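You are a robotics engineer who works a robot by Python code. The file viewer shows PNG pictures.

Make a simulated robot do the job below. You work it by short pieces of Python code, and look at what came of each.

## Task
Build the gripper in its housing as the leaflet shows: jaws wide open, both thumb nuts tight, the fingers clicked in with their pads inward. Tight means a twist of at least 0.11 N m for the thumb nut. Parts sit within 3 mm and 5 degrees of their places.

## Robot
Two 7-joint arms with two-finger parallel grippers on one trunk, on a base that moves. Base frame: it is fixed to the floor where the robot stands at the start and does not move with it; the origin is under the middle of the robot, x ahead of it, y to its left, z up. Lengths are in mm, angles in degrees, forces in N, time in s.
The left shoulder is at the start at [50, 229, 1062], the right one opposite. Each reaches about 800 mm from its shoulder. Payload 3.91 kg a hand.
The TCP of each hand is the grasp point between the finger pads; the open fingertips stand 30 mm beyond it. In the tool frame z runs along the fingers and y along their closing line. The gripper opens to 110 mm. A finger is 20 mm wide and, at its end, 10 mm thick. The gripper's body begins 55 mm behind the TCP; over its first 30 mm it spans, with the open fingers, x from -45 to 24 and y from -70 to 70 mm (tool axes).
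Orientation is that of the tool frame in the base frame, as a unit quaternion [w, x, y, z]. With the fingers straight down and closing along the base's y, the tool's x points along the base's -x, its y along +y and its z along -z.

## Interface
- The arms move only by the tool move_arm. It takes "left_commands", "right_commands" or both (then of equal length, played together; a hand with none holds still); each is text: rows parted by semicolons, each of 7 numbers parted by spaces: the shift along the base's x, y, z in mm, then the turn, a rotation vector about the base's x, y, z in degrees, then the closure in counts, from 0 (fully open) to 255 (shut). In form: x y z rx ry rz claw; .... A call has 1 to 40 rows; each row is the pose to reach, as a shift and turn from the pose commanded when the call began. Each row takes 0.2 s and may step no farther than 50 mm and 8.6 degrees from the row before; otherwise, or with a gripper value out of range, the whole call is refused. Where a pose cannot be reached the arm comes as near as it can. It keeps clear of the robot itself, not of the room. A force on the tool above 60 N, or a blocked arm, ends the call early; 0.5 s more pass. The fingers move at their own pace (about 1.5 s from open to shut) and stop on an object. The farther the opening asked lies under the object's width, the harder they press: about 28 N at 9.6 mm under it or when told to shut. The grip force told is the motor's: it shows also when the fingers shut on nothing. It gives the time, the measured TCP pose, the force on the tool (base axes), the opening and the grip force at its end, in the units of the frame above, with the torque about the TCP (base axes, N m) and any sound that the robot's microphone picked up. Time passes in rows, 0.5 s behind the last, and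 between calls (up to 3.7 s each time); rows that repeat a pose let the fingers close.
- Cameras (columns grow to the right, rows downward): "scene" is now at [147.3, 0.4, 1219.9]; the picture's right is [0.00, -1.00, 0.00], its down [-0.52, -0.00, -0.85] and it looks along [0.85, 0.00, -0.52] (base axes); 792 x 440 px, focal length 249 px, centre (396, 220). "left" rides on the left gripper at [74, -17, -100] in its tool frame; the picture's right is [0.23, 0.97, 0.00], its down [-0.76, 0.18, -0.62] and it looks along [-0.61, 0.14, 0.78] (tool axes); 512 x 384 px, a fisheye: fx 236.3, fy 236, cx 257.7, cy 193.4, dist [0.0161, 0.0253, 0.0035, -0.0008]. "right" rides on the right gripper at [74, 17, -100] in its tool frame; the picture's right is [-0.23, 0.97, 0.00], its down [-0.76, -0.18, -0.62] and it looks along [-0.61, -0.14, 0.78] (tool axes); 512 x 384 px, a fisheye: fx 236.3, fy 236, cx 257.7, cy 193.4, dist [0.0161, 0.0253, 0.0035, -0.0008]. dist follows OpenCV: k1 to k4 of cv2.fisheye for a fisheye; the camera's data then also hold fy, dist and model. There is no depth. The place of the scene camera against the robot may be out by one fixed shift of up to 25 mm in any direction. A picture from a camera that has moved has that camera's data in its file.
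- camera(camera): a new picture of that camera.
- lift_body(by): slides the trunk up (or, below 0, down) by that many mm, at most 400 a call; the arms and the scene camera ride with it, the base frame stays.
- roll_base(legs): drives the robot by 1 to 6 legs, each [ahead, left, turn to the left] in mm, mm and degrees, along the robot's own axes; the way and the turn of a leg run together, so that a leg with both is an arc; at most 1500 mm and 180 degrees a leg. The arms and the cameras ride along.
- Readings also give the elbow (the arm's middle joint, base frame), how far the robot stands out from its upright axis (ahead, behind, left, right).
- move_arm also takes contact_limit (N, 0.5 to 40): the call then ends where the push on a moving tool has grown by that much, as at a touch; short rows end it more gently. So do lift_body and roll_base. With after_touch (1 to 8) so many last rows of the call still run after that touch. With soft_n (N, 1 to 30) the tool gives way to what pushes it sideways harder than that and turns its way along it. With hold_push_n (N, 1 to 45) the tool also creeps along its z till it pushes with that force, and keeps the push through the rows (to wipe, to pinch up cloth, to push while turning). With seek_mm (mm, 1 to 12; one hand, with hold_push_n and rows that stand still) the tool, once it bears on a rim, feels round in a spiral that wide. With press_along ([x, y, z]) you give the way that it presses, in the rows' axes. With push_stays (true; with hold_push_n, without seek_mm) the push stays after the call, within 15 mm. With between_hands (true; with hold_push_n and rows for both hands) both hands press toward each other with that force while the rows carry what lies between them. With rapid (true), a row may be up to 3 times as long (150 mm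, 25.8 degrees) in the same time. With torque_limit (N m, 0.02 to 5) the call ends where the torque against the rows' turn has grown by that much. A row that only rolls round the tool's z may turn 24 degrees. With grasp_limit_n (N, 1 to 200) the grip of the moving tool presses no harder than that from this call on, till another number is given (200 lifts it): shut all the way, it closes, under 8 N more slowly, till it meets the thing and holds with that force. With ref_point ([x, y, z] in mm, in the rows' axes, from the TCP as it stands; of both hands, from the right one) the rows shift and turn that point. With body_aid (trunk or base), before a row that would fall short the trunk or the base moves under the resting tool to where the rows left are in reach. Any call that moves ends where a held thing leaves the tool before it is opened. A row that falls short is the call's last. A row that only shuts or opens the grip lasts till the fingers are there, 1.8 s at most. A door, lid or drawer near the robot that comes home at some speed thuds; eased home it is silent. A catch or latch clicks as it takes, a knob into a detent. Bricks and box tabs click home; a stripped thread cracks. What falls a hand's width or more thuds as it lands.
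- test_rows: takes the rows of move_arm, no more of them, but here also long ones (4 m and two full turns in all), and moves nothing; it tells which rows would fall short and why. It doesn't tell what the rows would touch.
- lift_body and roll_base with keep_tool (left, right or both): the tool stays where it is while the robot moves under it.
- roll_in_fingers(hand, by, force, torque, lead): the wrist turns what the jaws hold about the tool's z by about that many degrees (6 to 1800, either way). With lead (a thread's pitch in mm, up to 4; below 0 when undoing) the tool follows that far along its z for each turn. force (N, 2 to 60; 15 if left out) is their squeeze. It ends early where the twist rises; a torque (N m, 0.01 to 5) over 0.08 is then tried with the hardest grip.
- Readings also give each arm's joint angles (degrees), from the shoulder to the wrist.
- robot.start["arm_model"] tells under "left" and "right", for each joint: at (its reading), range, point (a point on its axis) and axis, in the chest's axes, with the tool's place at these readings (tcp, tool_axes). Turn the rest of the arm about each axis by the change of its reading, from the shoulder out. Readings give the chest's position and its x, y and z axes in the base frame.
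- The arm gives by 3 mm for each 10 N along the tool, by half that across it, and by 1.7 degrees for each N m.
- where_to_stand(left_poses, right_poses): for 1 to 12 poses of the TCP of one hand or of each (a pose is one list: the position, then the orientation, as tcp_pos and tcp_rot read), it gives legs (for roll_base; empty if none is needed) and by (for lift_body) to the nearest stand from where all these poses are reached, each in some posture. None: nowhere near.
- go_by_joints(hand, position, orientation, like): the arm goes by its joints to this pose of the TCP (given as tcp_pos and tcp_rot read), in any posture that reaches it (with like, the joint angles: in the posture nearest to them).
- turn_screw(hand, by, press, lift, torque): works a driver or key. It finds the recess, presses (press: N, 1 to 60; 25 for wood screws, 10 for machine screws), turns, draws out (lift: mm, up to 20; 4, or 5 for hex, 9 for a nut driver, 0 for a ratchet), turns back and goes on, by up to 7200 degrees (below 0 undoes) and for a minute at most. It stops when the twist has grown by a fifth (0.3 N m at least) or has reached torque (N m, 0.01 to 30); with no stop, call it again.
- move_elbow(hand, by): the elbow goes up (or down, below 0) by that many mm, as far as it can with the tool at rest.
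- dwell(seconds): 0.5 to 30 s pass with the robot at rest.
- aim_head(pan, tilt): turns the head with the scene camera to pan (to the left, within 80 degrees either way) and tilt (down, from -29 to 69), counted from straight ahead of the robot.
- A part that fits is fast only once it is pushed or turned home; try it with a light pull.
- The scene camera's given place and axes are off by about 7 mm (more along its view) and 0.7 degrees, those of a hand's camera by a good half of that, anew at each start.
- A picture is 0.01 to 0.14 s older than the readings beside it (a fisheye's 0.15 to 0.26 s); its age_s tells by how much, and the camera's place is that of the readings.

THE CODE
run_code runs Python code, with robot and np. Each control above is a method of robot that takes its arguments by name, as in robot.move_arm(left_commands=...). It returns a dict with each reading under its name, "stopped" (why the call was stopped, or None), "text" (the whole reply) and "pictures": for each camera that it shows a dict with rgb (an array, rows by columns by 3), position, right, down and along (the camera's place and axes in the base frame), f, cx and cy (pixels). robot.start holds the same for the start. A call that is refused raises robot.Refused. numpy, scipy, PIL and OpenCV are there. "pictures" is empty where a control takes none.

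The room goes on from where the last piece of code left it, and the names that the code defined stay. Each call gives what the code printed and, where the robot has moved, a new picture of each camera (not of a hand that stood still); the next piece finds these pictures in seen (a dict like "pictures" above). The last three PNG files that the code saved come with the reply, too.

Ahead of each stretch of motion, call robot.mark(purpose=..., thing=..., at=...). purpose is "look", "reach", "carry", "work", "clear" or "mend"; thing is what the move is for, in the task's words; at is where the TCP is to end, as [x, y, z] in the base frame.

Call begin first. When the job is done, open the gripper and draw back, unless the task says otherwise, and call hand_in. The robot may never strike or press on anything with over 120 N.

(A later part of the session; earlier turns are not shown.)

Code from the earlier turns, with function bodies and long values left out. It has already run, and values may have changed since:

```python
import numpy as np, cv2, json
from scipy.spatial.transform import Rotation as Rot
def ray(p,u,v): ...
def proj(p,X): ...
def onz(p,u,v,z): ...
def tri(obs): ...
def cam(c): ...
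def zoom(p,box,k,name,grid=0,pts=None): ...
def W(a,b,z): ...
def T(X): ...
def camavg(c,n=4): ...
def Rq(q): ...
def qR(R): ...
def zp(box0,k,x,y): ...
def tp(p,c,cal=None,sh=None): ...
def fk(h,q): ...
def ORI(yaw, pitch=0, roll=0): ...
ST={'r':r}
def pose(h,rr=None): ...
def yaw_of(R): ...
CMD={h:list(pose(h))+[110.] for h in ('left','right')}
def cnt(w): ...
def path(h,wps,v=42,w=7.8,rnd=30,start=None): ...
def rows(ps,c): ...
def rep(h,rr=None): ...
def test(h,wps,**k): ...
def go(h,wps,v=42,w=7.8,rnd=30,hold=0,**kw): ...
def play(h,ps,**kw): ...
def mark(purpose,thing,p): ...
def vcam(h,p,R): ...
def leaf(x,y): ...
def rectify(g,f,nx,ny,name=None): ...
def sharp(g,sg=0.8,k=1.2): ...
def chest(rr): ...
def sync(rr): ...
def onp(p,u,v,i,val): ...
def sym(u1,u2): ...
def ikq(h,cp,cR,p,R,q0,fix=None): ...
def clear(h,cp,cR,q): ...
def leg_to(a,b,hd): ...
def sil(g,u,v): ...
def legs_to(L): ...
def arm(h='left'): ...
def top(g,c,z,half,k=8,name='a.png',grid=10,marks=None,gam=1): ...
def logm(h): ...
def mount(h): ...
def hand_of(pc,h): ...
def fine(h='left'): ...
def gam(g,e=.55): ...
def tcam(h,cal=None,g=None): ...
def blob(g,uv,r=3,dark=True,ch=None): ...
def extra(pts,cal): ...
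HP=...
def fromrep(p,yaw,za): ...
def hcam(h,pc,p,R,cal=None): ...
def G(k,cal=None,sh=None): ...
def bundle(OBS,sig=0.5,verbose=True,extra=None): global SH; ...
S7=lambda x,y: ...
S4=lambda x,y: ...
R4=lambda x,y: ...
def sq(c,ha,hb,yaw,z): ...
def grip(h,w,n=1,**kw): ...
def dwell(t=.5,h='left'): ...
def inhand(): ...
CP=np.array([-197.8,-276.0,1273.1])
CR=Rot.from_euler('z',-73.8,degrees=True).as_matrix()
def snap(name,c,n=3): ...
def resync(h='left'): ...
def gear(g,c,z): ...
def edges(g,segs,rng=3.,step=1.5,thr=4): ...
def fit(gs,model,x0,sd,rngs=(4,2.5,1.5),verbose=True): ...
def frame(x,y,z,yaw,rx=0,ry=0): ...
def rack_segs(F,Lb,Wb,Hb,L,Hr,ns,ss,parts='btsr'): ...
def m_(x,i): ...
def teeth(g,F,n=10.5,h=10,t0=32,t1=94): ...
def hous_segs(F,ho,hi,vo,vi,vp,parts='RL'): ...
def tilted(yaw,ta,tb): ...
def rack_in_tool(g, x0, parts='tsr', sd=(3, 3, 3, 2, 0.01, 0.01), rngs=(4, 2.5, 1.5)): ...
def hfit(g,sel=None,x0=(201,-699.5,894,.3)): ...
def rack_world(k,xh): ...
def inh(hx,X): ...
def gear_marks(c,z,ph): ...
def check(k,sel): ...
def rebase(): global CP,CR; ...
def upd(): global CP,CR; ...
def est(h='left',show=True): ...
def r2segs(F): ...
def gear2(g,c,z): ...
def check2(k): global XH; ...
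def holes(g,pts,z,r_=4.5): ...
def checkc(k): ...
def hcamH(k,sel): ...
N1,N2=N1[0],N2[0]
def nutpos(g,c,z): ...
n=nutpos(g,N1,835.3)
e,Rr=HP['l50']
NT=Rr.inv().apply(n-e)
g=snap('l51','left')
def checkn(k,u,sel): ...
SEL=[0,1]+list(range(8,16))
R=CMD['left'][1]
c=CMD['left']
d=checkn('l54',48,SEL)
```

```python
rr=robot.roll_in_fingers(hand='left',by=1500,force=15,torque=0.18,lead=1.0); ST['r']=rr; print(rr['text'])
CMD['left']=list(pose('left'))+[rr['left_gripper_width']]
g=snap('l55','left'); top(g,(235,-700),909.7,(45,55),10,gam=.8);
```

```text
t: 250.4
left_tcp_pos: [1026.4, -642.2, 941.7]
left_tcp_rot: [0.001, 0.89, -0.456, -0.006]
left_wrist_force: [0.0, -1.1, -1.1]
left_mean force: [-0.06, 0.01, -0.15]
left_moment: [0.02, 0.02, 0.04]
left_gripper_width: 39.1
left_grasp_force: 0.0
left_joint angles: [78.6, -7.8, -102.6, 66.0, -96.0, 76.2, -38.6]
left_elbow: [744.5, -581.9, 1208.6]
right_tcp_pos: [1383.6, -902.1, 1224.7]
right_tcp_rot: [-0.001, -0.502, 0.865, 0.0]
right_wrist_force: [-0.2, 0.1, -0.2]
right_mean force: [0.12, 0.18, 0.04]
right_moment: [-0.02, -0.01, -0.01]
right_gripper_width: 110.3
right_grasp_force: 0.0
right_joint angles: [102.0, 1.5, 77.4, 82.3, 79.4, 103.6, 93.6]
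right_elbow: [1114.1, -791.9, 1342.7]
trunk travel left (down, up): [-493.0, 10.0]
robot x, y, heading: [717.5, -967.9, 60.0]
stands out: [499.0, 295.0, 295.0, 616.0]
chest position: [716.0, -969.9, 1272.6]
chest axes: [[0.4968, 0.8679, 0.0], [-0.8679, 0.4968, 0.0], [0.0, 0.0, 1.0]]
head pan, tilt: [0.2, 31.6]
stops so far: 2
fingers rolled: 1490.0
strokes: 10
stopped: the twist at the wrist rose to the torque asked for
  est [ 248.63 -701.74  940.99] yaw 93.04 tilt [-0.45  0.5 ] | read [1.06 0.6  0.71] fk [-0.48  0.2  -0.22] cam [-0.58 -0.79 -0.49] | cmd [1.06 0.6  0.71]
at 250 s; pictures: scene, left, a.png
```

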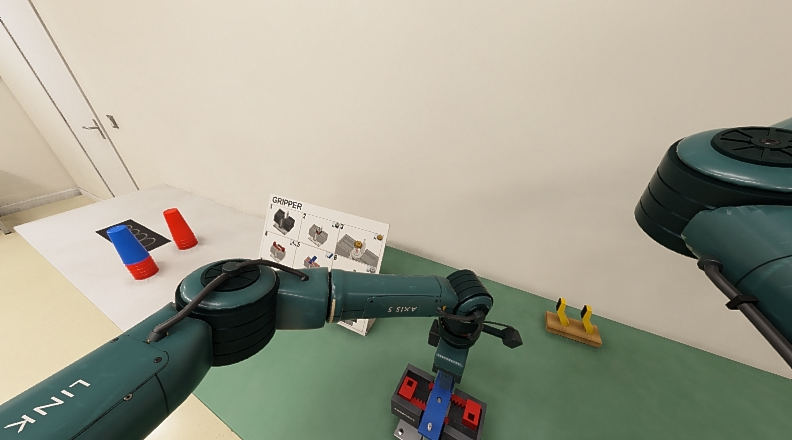

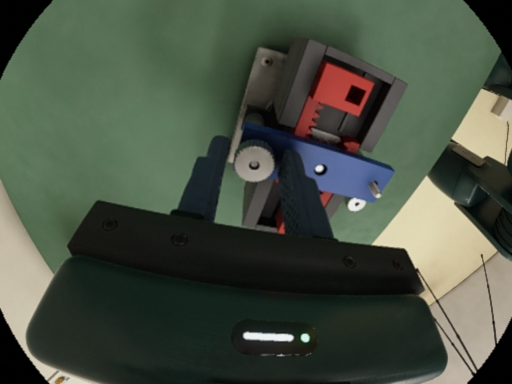

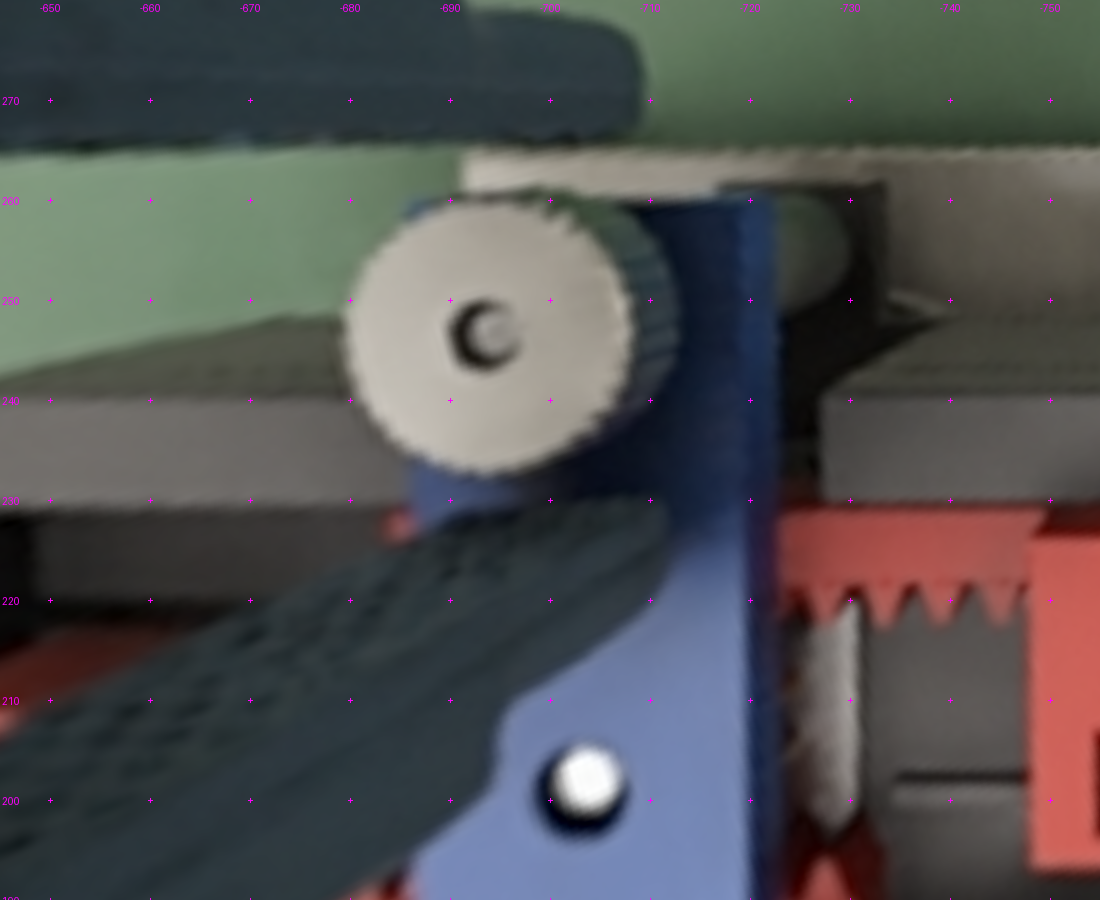

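```python
def seatcheck(k,u):
    g=G(k); o=-np.sign(u)
    def m(x,i):
        F=frame(*x); return [(F(-8*o,s_*16.9,0),F(58*o,s_*16.9,0)) for s_ in (-1,1)]+[(F(60*o,-15,0),F(60*o,15,0))]+[(F(4.7*np.cos(t),4.7*np.sin(t),0),F(4.7*np.cos(t+.5),4.7*np.sin(t+.5),0)) for t in np.arange(0,6.2,.52)]
    return m
g=G('l55'); hx,S=hfit(g,[0,1,3,4,5,6,7,11,12],(201,-701.5,898,.3))
q=dict(g); Rz=Rot.from_euler('z',-hx[3],degrees=True); q['position']=inh(hx,g['position'])
for n in ('right','down','along'): q[n]=Rz.apply(g[n])
def circ(c,r_): return [(np.array(c)+r_*np.array([np.cos(t),np.sin(t),0]),np.array(c)+r_*np.array([np.cos(t+.26),np.sin(t+.26),0])) for t in np.arange(0,6.2,.26)]
o,d=ray(q,*proj(g,[246.6,-693.6,909.7])); t=np.linalg.lstsq(d[:2,None],np.array([48,0])-o[:2],rcond=None)[0]; print('nut top',o+d*t)
o,d=ray(q,*proj(g,[200.8,-703.1,909.7])); t=np.linalg.lstsq(d[:2,None],np.array([.4,-.2])-o[:2],rcond=None)[0]; print('cover top',o+d*t)
top(q,(15,-15),10,(60,75),9,gam=.8,marks=circ([48,0,10],12.7)+circ([48,0,25.5],12.7));
```

```text
fit [ 199.52 -701.14  897.36    0.2 ] n 283 med 0.18
nut top [49.03  0.28 24.05]
cover top [-0.01 -0.58  9.77]
at 250 s; pictures: a.png
```

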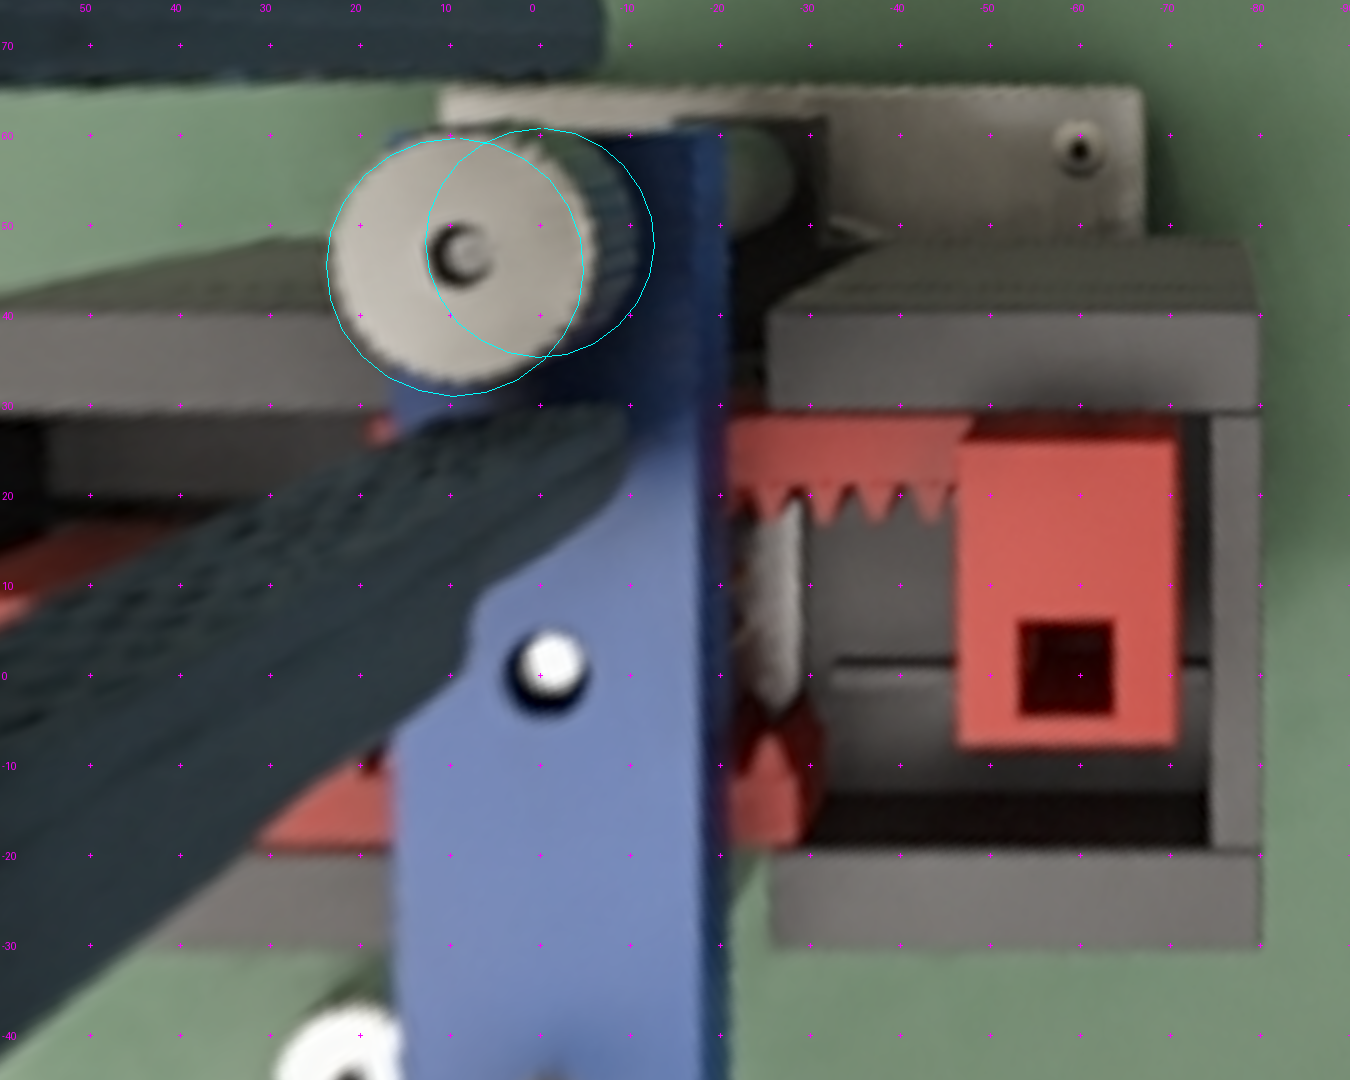

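```python
resync(); CMD['left'][1]=tilted(93.04,-.45,.5); c=CMD['left'][0].copy()
mark('clear','thumb nut',c+[0,0,50])
mark('reach','thumb nut',[N2[0],N2[1],853.5])
go('left',[(c+[0,0,52],None,40),([N2[0],N2[1],990],ORI(180),42),([N2[0],N2[1],885],None,None)],v=32,rnd=25,hold=4)
g=snap('l56','left'); n=nutpos(g,N2,835); e,R=HP['l56']; print(n)
top(g,N2,835,30,12,grid=5);
```

```text
left t 254.9 pos [  96.28 -626.67  887.1 ] yaw -179.92 z-axis [ 0.11 -0.03] w 42.2 grip 0.1 F [-0.26  0.52 -0.4 ] M [0.04 0.01 0.  ] q [72.3, 19.5, -108.6, 106.0, -114.0, 72.0, 65.8] stop: None
   > left joints allow a turn about the tool's z of: [240.0, -150.0]
   > stops so far: 2
  est [  95.69 -626.96  886.78] yaw -179.87 tilt [ 0.15 -0.09] | read [0.59 0.29 0.32] fk [-0.08 -0.12 -0.37] cam [-0.51 -0.18  0.05] | cmd [-1.15 -1.99 -1.78]
[  95.68 -629.48  835.  ]
at 255 s; pictures: scene, left, a.png
```

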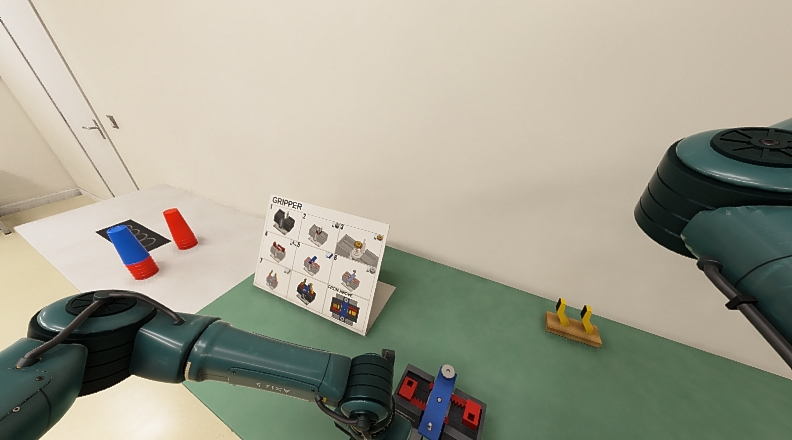

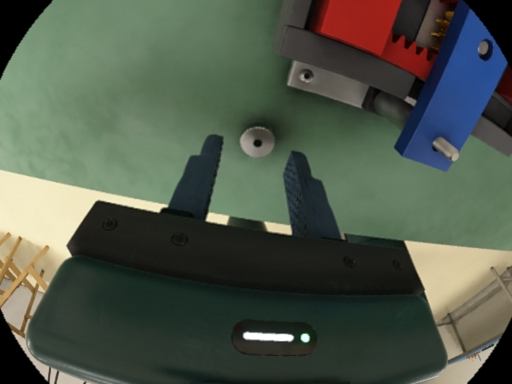

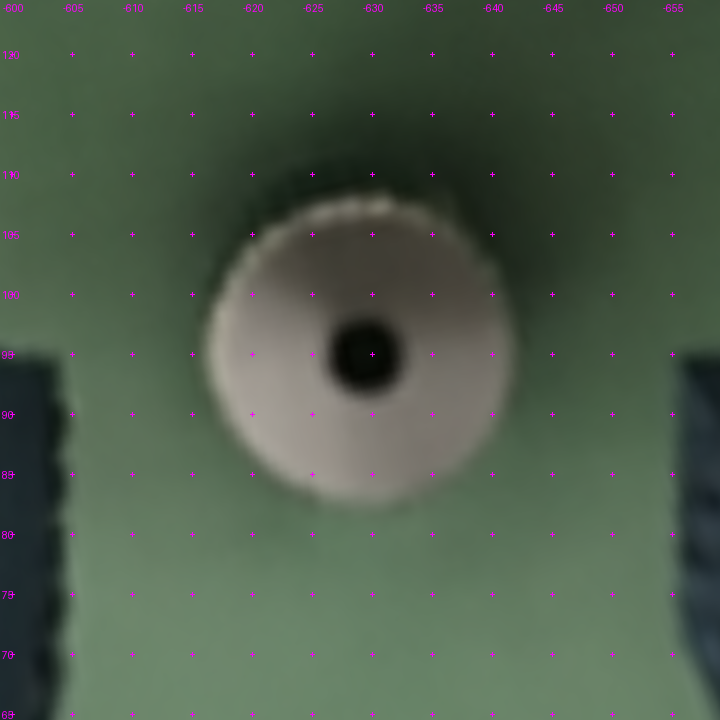

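```python
_np=nutpos
def nutpos(g,c,z):
    c=_np(g,c,z); x=fit([g],lambda x,i:circ([x[0],x[1],z],x[2]),[c[0],c[1],3.2],[2,2,1],(2,1.5),False); return np.array([x[0],x[1],z])
n=nutpos(G('l56'),N2,835); e,R=HP['l56']; print(n)
c=CMD['left'][0].copy()
go('left',[([c[0]+n[0]-e[0],c[1]+n[1]-e[1],852.5],None,38)],v=11,hold=3)
g=snap('l57','left'); n=nutpos(g,N2,835); e,R=HP['l57']; print(n,'in tool',R.inv().apply(n-e))
```

```text
[  94.74 -629.4   835.  ]
left t 256.6 pos [  96.37 -630.41  852.  ] yaw -179.92 z-axis [0.03 0.11] w 38.0 grip 0.0 F [-0.05 -0.44 -0.6 ] M [-0.01  0.01  0.01] q [68.6, 17.7, -110.4, 101.5, -117.1, 69.4, 65.2] stop: None
   > left joints allow a turn about the tool's z of: [250.0, -150.0]
   > stops so far: 2
  est [  95.43 -631.45  852.63] yaw -179.90 tilt [ 0.05 -0.  ] | read [ 0.93  1.04 -0.63] fk [-0.53  0.29  0.03] cam [-0.4  -1.34  0.61] | cmd [-1.84  0.06 -0.13]
[  94.87 -629.82  835.  ] in tool [-0.57 -1.63 17.63]
at 257 s; pictures: scene, left
```

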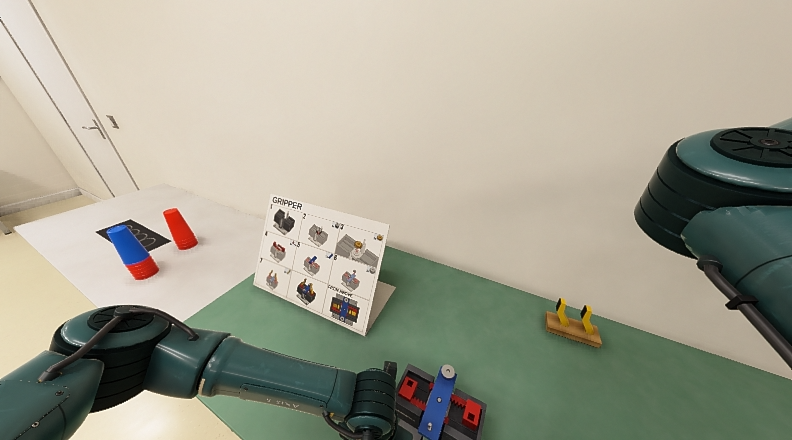

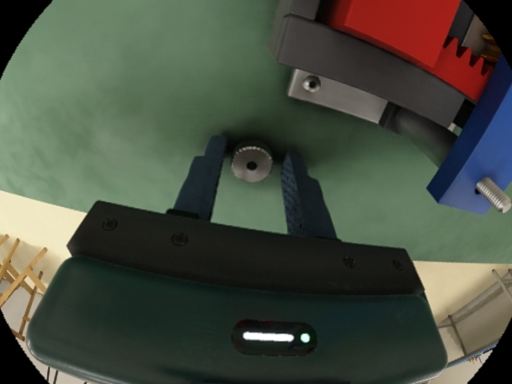

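```python
resync(); c=CMD['left'][0]+[-.3,1.2,.8]; R=CMD['left'][1]
play('left',[(c,R,36),(c,R,0),(c,R,0)])
g=snap('l58','left'); n=nutpos(g,N2,835); e,Rr=HP['l58']; NT=Rr.inv().apply(n-e); print('in tool',NT)
mark('carry','thumb nut',[153,-701.2,945])
go('left',[(c+[0,0,135],None,None),([153,-701.2,992],None,None),([153,-701.2,963],None,None)],v=24,rnd=25,hold=4)
g=snap('l59','left'); print(nutpos(tcam('left',None,g),NT,NT[2]))
SEL=[0,3,4,6,7,8,11,12,14,15]
d=checkn('l59',-48,SEL)
top(g,(185,-700),898.7,(65,90),7,gam=.8);
```

```text
left t 257.5 pos [  95.12 -628.65  854.1 ] yaw -179.92 z-axis [0.03 0.11] w 24.9 grip 27.0 F [0.02 0.58 0.  ] M [0.03 0.03 0.04] q [68.7, 18.0, -110.4, 101.8, -117.1, 69.4, 65.2] stop: None
   > left joints allow a turn about the tool's z of: [250.0, -150.0]
   > stops so far: 2
  est [  94.71 -629.56  854.01] yaw -179.85 tilt [0.07 0.02] | read [0.41 0.9  0.09] fk [-0.5  -0.32 -0.57] cam [ 0.09 -0.58  0.49] | cmd [ 0.42 -0.7  -0.58]
in tool [-0.3  -0.07 19.01]
left t 260.8 pos [ 150.34 -698.03  964.6 ] yaw -179.92 z-axis [ 0.11 -0.03] w 24.9 grip 27.9 F [ 0.   0.  -0.9] M [-0.01  0.03 -0.02] q [78.6, 5.2, -100.3, 97.4, -102.9, 80.4, 66.9] stop: None
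   > left joints allow a turn about the tool's z of: [240.0, -120.0]
   > stops so far: 2
  est [ 150.36 -698.75  964.97] yaw -179.92 tilt [ 0.06 -0.02] | read [-0.02  0.72 -0.37] fk [-0.55  0.03 -1.29] cam [ 0.57 -0.75  1.66] | cmd [ 2.64 -2.45 -1.97]
[-0.32 -0.08 19.01]
  fit [ 201.43 -701.23  899.04    0.29] n 336 med 0.20
  nut bottom vs stud [-3.33  2.79 32.42]
at 261 s; pictures: scene, left, a.png
```

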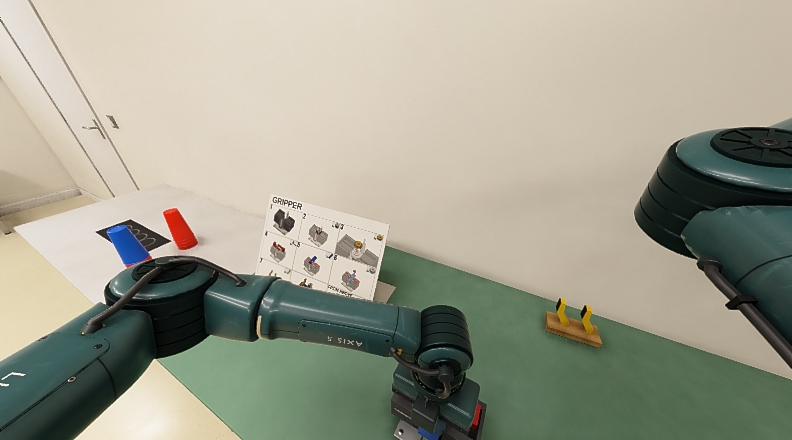

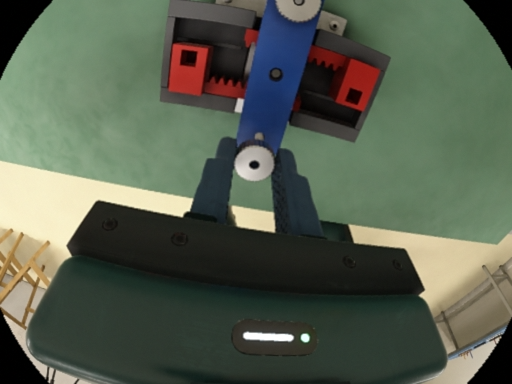

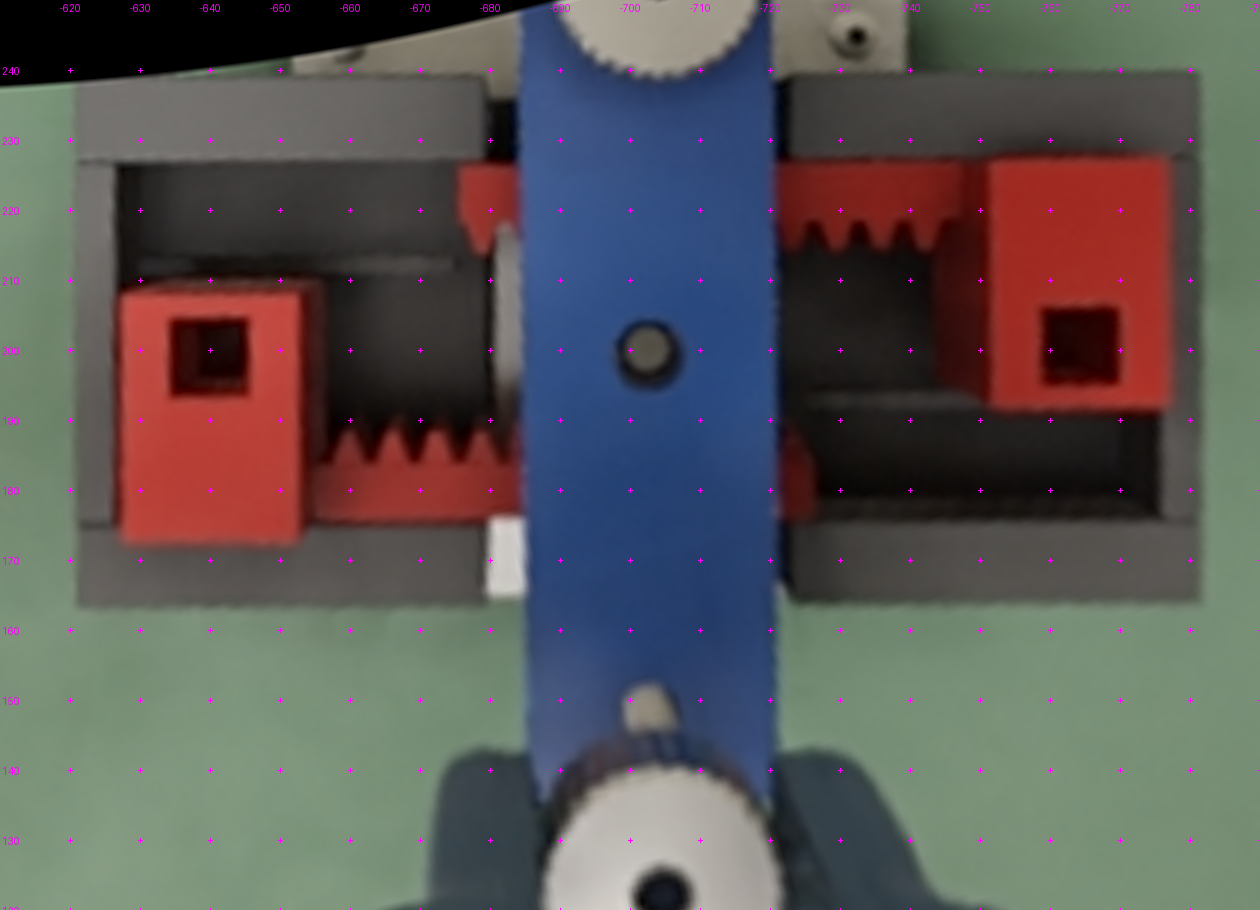

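```python
c=CMD['left'][0].copy(); R=CMD['left'][1]
go('left',[(c+[-d[0]*.8,-d[1]*.8,-4],None,None)],v=3,hold=3)
snap('l60','left'); d=checkn('l60',-48,SEL); c=CMD['left'][0].copy()
if np.linalg.norm(d[:2])<1.5:
    play('left',[(c+[-d[0]*.9,-d[1]*.9,-z],R,0) for z in (.3,1,2,3,4,5,6,7.5,9,10.5,12,13,14,15,16,17)],contact_limit=4)
    snap('l61','left'); d=checkn('l61',-48,SEL)
    top(G('l61'),(160,-700),909.7,(35,45),12,gam=.8);
```

```text
left t 262.3 pos [ 155.06 -703.45  960.1 ] yaw -179.92 z-axis [ 0.11 -0.03] w 24.9 grip 28.3 F [ 0.28 -0.3   0.8 ] M [-0.02 -0.01 -0.01] q [78.1, 4.3, -100.5, 96.0, -103.2, 80.1, 66.6] stop: None
   > left joints allow a turn about the tool's z of: [240.0, -130.0]
   > stops so far: 2
  est [ 154.01 -702.86  960.18] yaw -179.88 tilt [ 0.08 -0.02] | read [ 1.05 -0.58 -0.08] fk [-0.79  0.73 -0.84] cam [-0.27 -0.14  0.92] | cmd [ 1.65 -0.57 -1.18]
  fit [ 201.77 -701.67  898.82    0.32] n 354 med 0.21
  nut bottom vs stud [-0.03 -0.86 27.86]
left t 264.3 pos [ 154.27 -701.16  954.4 ] yaw -179.92 z-axis [0.03 0.11] w 24.9 grip 27.4 F [-0.52  1.05 -0.7 ] M [0.01 0.02 0.  ] q [77.6, 4.2, -101.0, 95.5, -103.7, 79.6, 66.5] stop: stopped in row 8 (left hand): the force on the tool changed by as much as was asked; the commanded pose now lies on the row's line, as far along as the tool got
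   > left joints allow a turn about the tool's z of: [240.0, -130.0]
   > stops so far: 2
   > stopped in row 8 (left hand): the force on the tool changed by as much as was asked; the commanded pose now lies on the row's line, as far along as the tool got
  est [ 153.52 -701.77  954.68] yaw -179.87 tilt [0.03 0.03] | read [ 0.75  0.61 -0.28] fk [-0.05  0.01 -1.09] cam [-0.7  -0.62  1.37] | cmd [ 0.75  0.61 -0.28]
  fit [ 201.25 -700.72  898.73    0.34] n 343 med 0.21
  nut bottom vs stud [-0.02 -0.68 22.45]
at 264 s; pictures: scene, left, a.png
```

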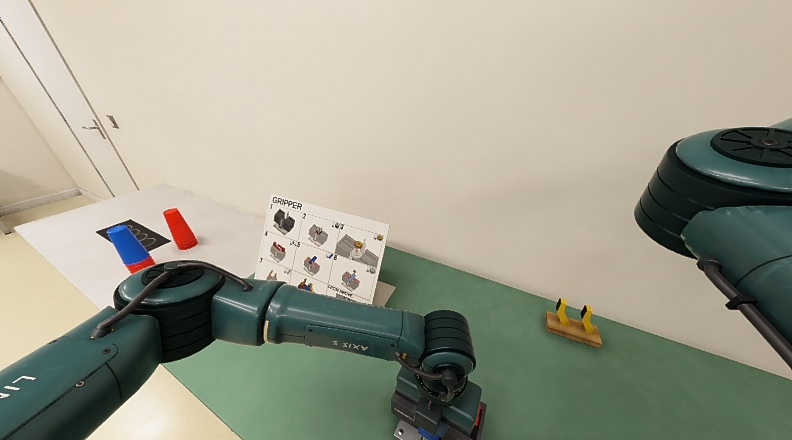

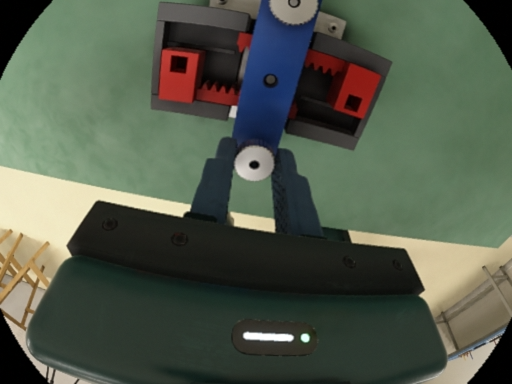

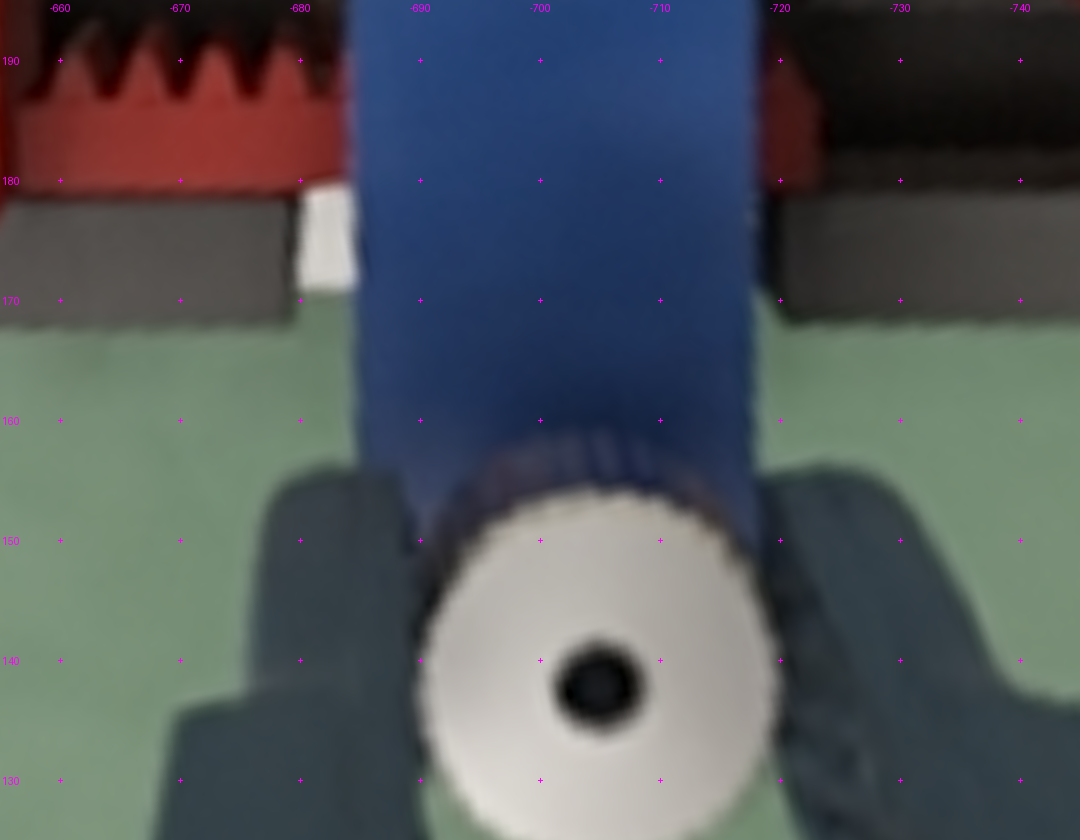

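```python
mark('work','thumb nut',[153.5,-701,943])
resync(); c=CMD['left']
play('left',[(c[0]+[0,y,0],c[1],0) for y in (.3,.6,.7,.7,.7,.7,.7,.7,.7,.7)],hold_push_n=3)
snap('l62','left'); d=checkn('l62',-48,SEL); print(nutpos(tcam('left',None,G('l62')),NT,NT[2]))
```

```text
left t 266.5 pos [ 154.33 -701.44  955.5 ] yaw -179.92 z-axis [-0.03 -0.11] w 24.9 grip 28.2 F [-2.16 -0.39  2.2 ] M [ 0.01  0.05 -0.01] q [77.5, 4.2, -100.9, 95.2, -103.5, 79.6, 66.1] stop: None
   > left joints allow a turn about the tool's z of: [240.0, -130.0]
   > stops so far: 2
  est [ 154.29 -701.55  954.  ] yaw -179.86 tilt [-0.07 -0.1 ] | read [0.04 0.11 1.5 ] fk [-0.22  0.01 -0.72] cam [ 0.18 -0.12 -0.78] | cmd [0.04 0.11 1.5 ]
  fit [ 201.54 -701.24  898.19    0.38] n 341 med 0.23
  nut bottom vs stud [ 0.41  0.02 22.31]
[-0.32 -0.08 19.01]
at 267 s; pictures: scene
```

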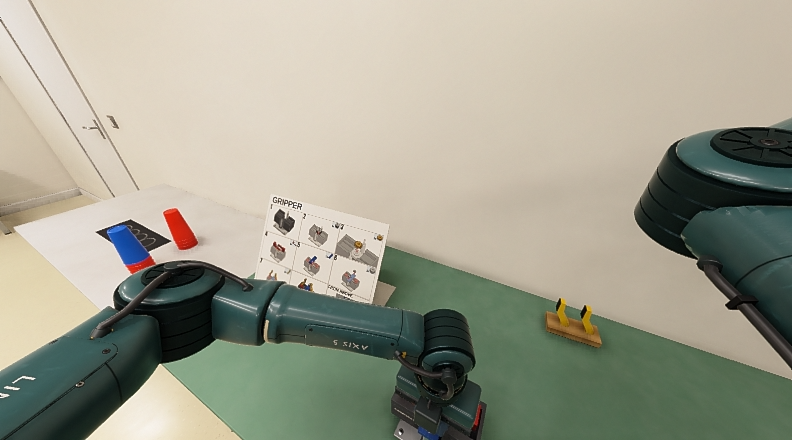

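```python
resync(); c=CMD['left']
play('left',[(c[0],c[1],0)]*4,hold_push_n=5,seek_mm=2)
snap('l63','left'); d=checkn('l63',-48,SEL); print(nutpos(tcam('left',None,G('l63')),NT,NT[2]))
top(G('l63'),(160,-700),909.7,(35,45),12,gam=.8);
```

```text
left t 269.1 pos [ 153.28 -701.23  946.1 ] yaw -179.92 z-axis [ 0.58 -0.05] w 24.9 grip 27.7 F [ 0.16 -1.05  0.  ] M [0.07 0.06 0.03] q [76.8, 4.5, -101.6, 95.5, -105.0, 78.5, 66.6] stop: stopped in row 4 (left hand): it sank and bears again, or is held from two sides; the commanded pose is now the measured one
   > left joints allow a turn about the tool's z of: [240.0, -130.0]
   > the left tool went since the first touch: [-1.0, -0.3, -8.1]
   > stops so far: 2
   > stopped in row 4 (left hand): it sank and bears again, or is held from two sides; the commanded pose is now the measured one
  est [ 153.27 -701.53  946.09] yaw -179.84 tilt [ 0.61 -0.18] | read [0.   0.3  0.01] fk [-0.08  0.3  -0.19] cam [ 0.07 -0.59  0.18] | cmd [0.   0.3  0.01]
  fit [ 201.45 -701.42  898.4     0.32] n 323 med 0.19
  nut bottom vs stud [-0.12  0.13 14.19]
[-0.34 -0.09 19.01]
at 269 s; pictures: scene, left, a.png
```

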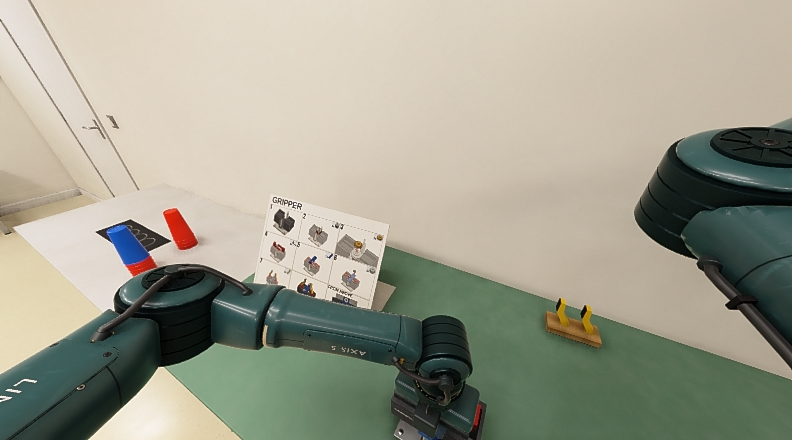

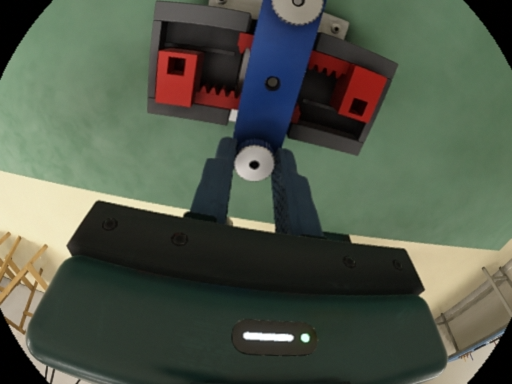

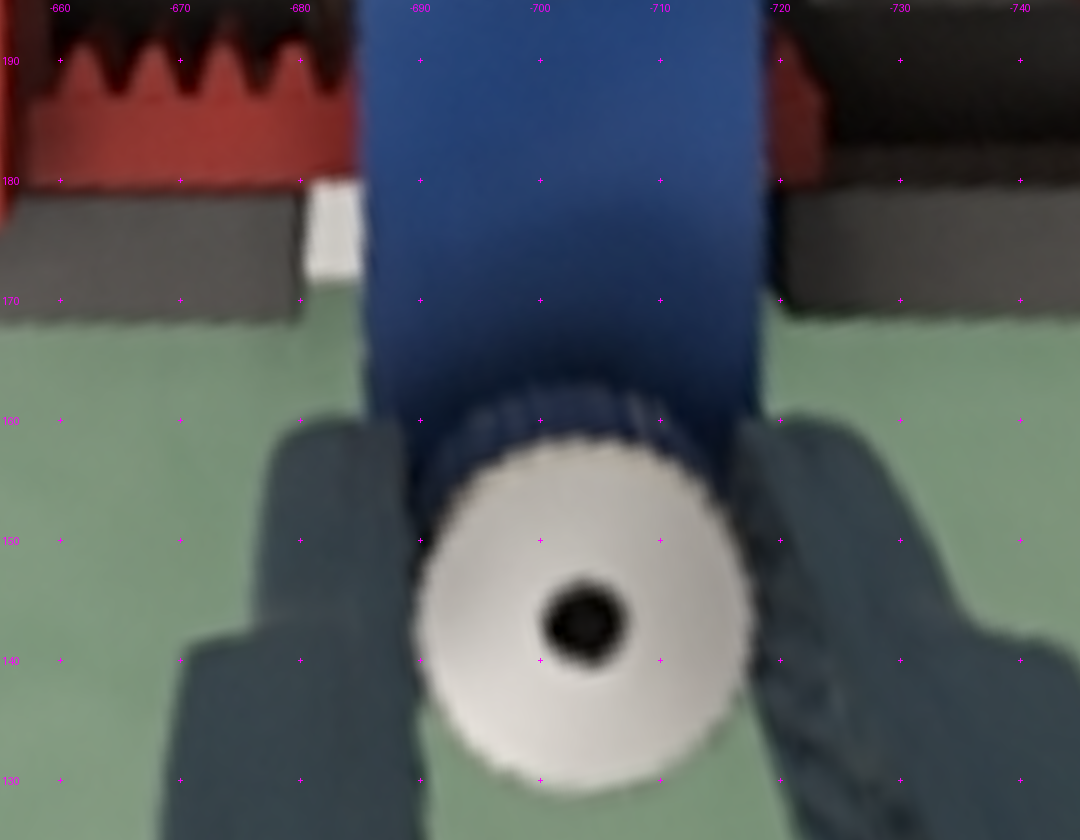

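```python
rr=robot.roll_in_fingers(hand='left',by=1800,force=15,torque=0.18,lead=1.0); ST['r']=rr; rep('left')
CMD['left']=list(pose('left'))+[rr['left_gripper_width']]
g=snap('l64','left'); top(g,(185,-700),908.5,(75,90),7,gam=.8);
```

```text
left t 327.1 pos [ 152.88 -700.74  942.1 ] yaw 27.46 z-axis [0.81 0.08] w 39.4 grip 0.0 F [-1.19 -0.18 -0.1 ] M [ 0.02  0.01 -0.03] q [80.9, 3.1, -106.8, 95.4, -101.8, 73.6, -84.4] stop: the twist at the wrist rose to the torque asked for
   > stops so far: 2
   > fingers rolled: 1468.0
   > strokes: 10
   > stopped: the twist at the wrist rose to the torque asked for
  est [ 152.51 -701.61  942.13] yaw 27.60 tilt [0.74 0.05] | read [ 0.37  0.87 -0.03] fk [-0.69 -0.35 -1.03] cam [ 0.32 -0.52  1.06] | cmd [ 0.37  0.87 -0.03]
at 327 s; pictures: scene, left, a.png
```

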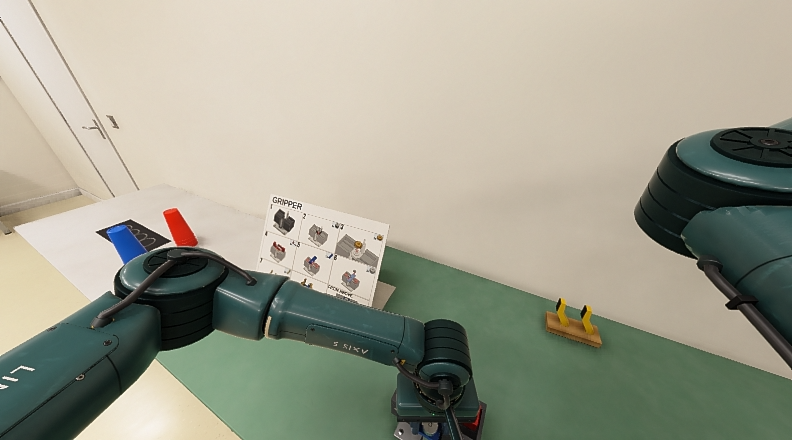

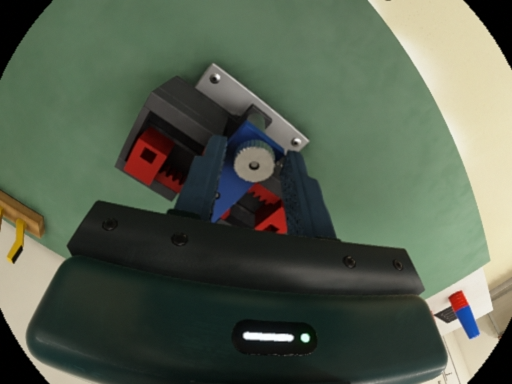

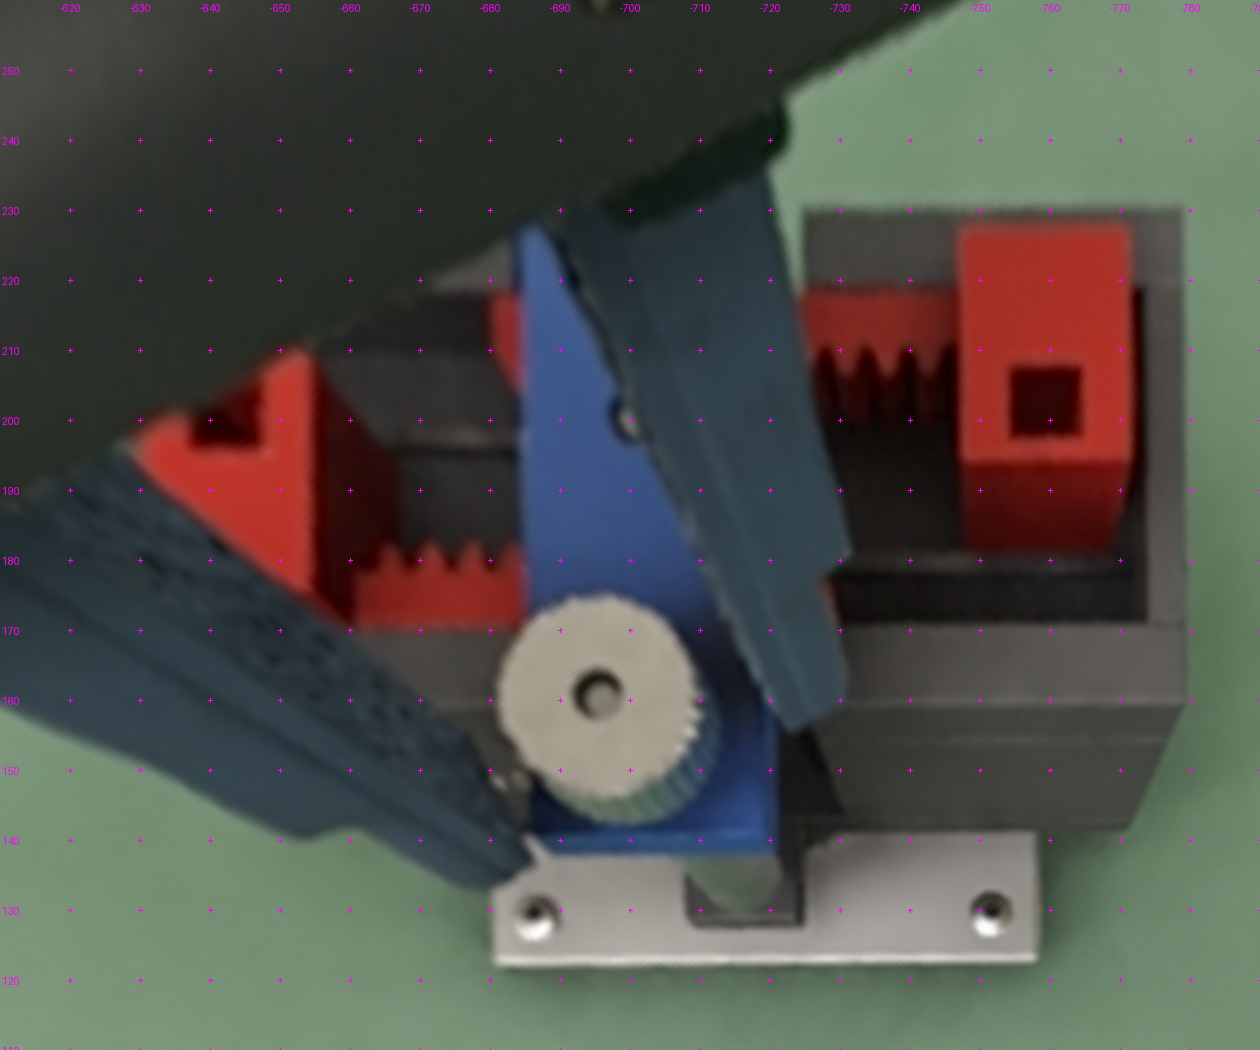

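```python
resync(); CMD['left'][1]=tilted(27.55,.75,.05); c=CMD['left'][0].copy()
rest=CP*[1,1,0]+CR@np.array([360,270,1120.])
mark('clear','thumb nut',rest)
go('left',[(c+[0,0,75],None,None),(rest,ORI(85),70)],v=38,rnd=35,hold=1)
g=snap('r65','right',6); snap('s65','scene',6)
zoom(gam(g,.8),(100,115,440,265),4.4,'a.png',10)
zoom(sharp(g),(270,125,350,190),14,'b.png',10)
zoom(sharp(G('s65')),(535,288,615,355),14,'c.png',10)
```

```text
left t 330.3 pos [   6.34 -402.75 1118.8 ] yaw 84.53 z-axis [ 0.05 -0.1 ] w 69.6 grip 0.1 F [ 0.22 -0.02 -0.6 ] M [ 0.01 -0.03  0.  ] q [100.7, 68.8, -94.8, 125.8, -83.7, 91.8, -65.8] stop: None
   > left joints allow a turn about the tool's z of: [100.0, -230.0]
   > stops so far: 2
  est [  409.21 -1112.81  1225.67] yaw 27.40 tilt [-0.01  0.02] | read [ 0.11 -0.4  -1.07] fk [-0.54 -0.63 -0.44] cam [0.43 1.04 1.52] | cmd [-0.06 -0.29 -1.07]
at 330 s; pictures: scene, left, a.png, b.png, c.png
```

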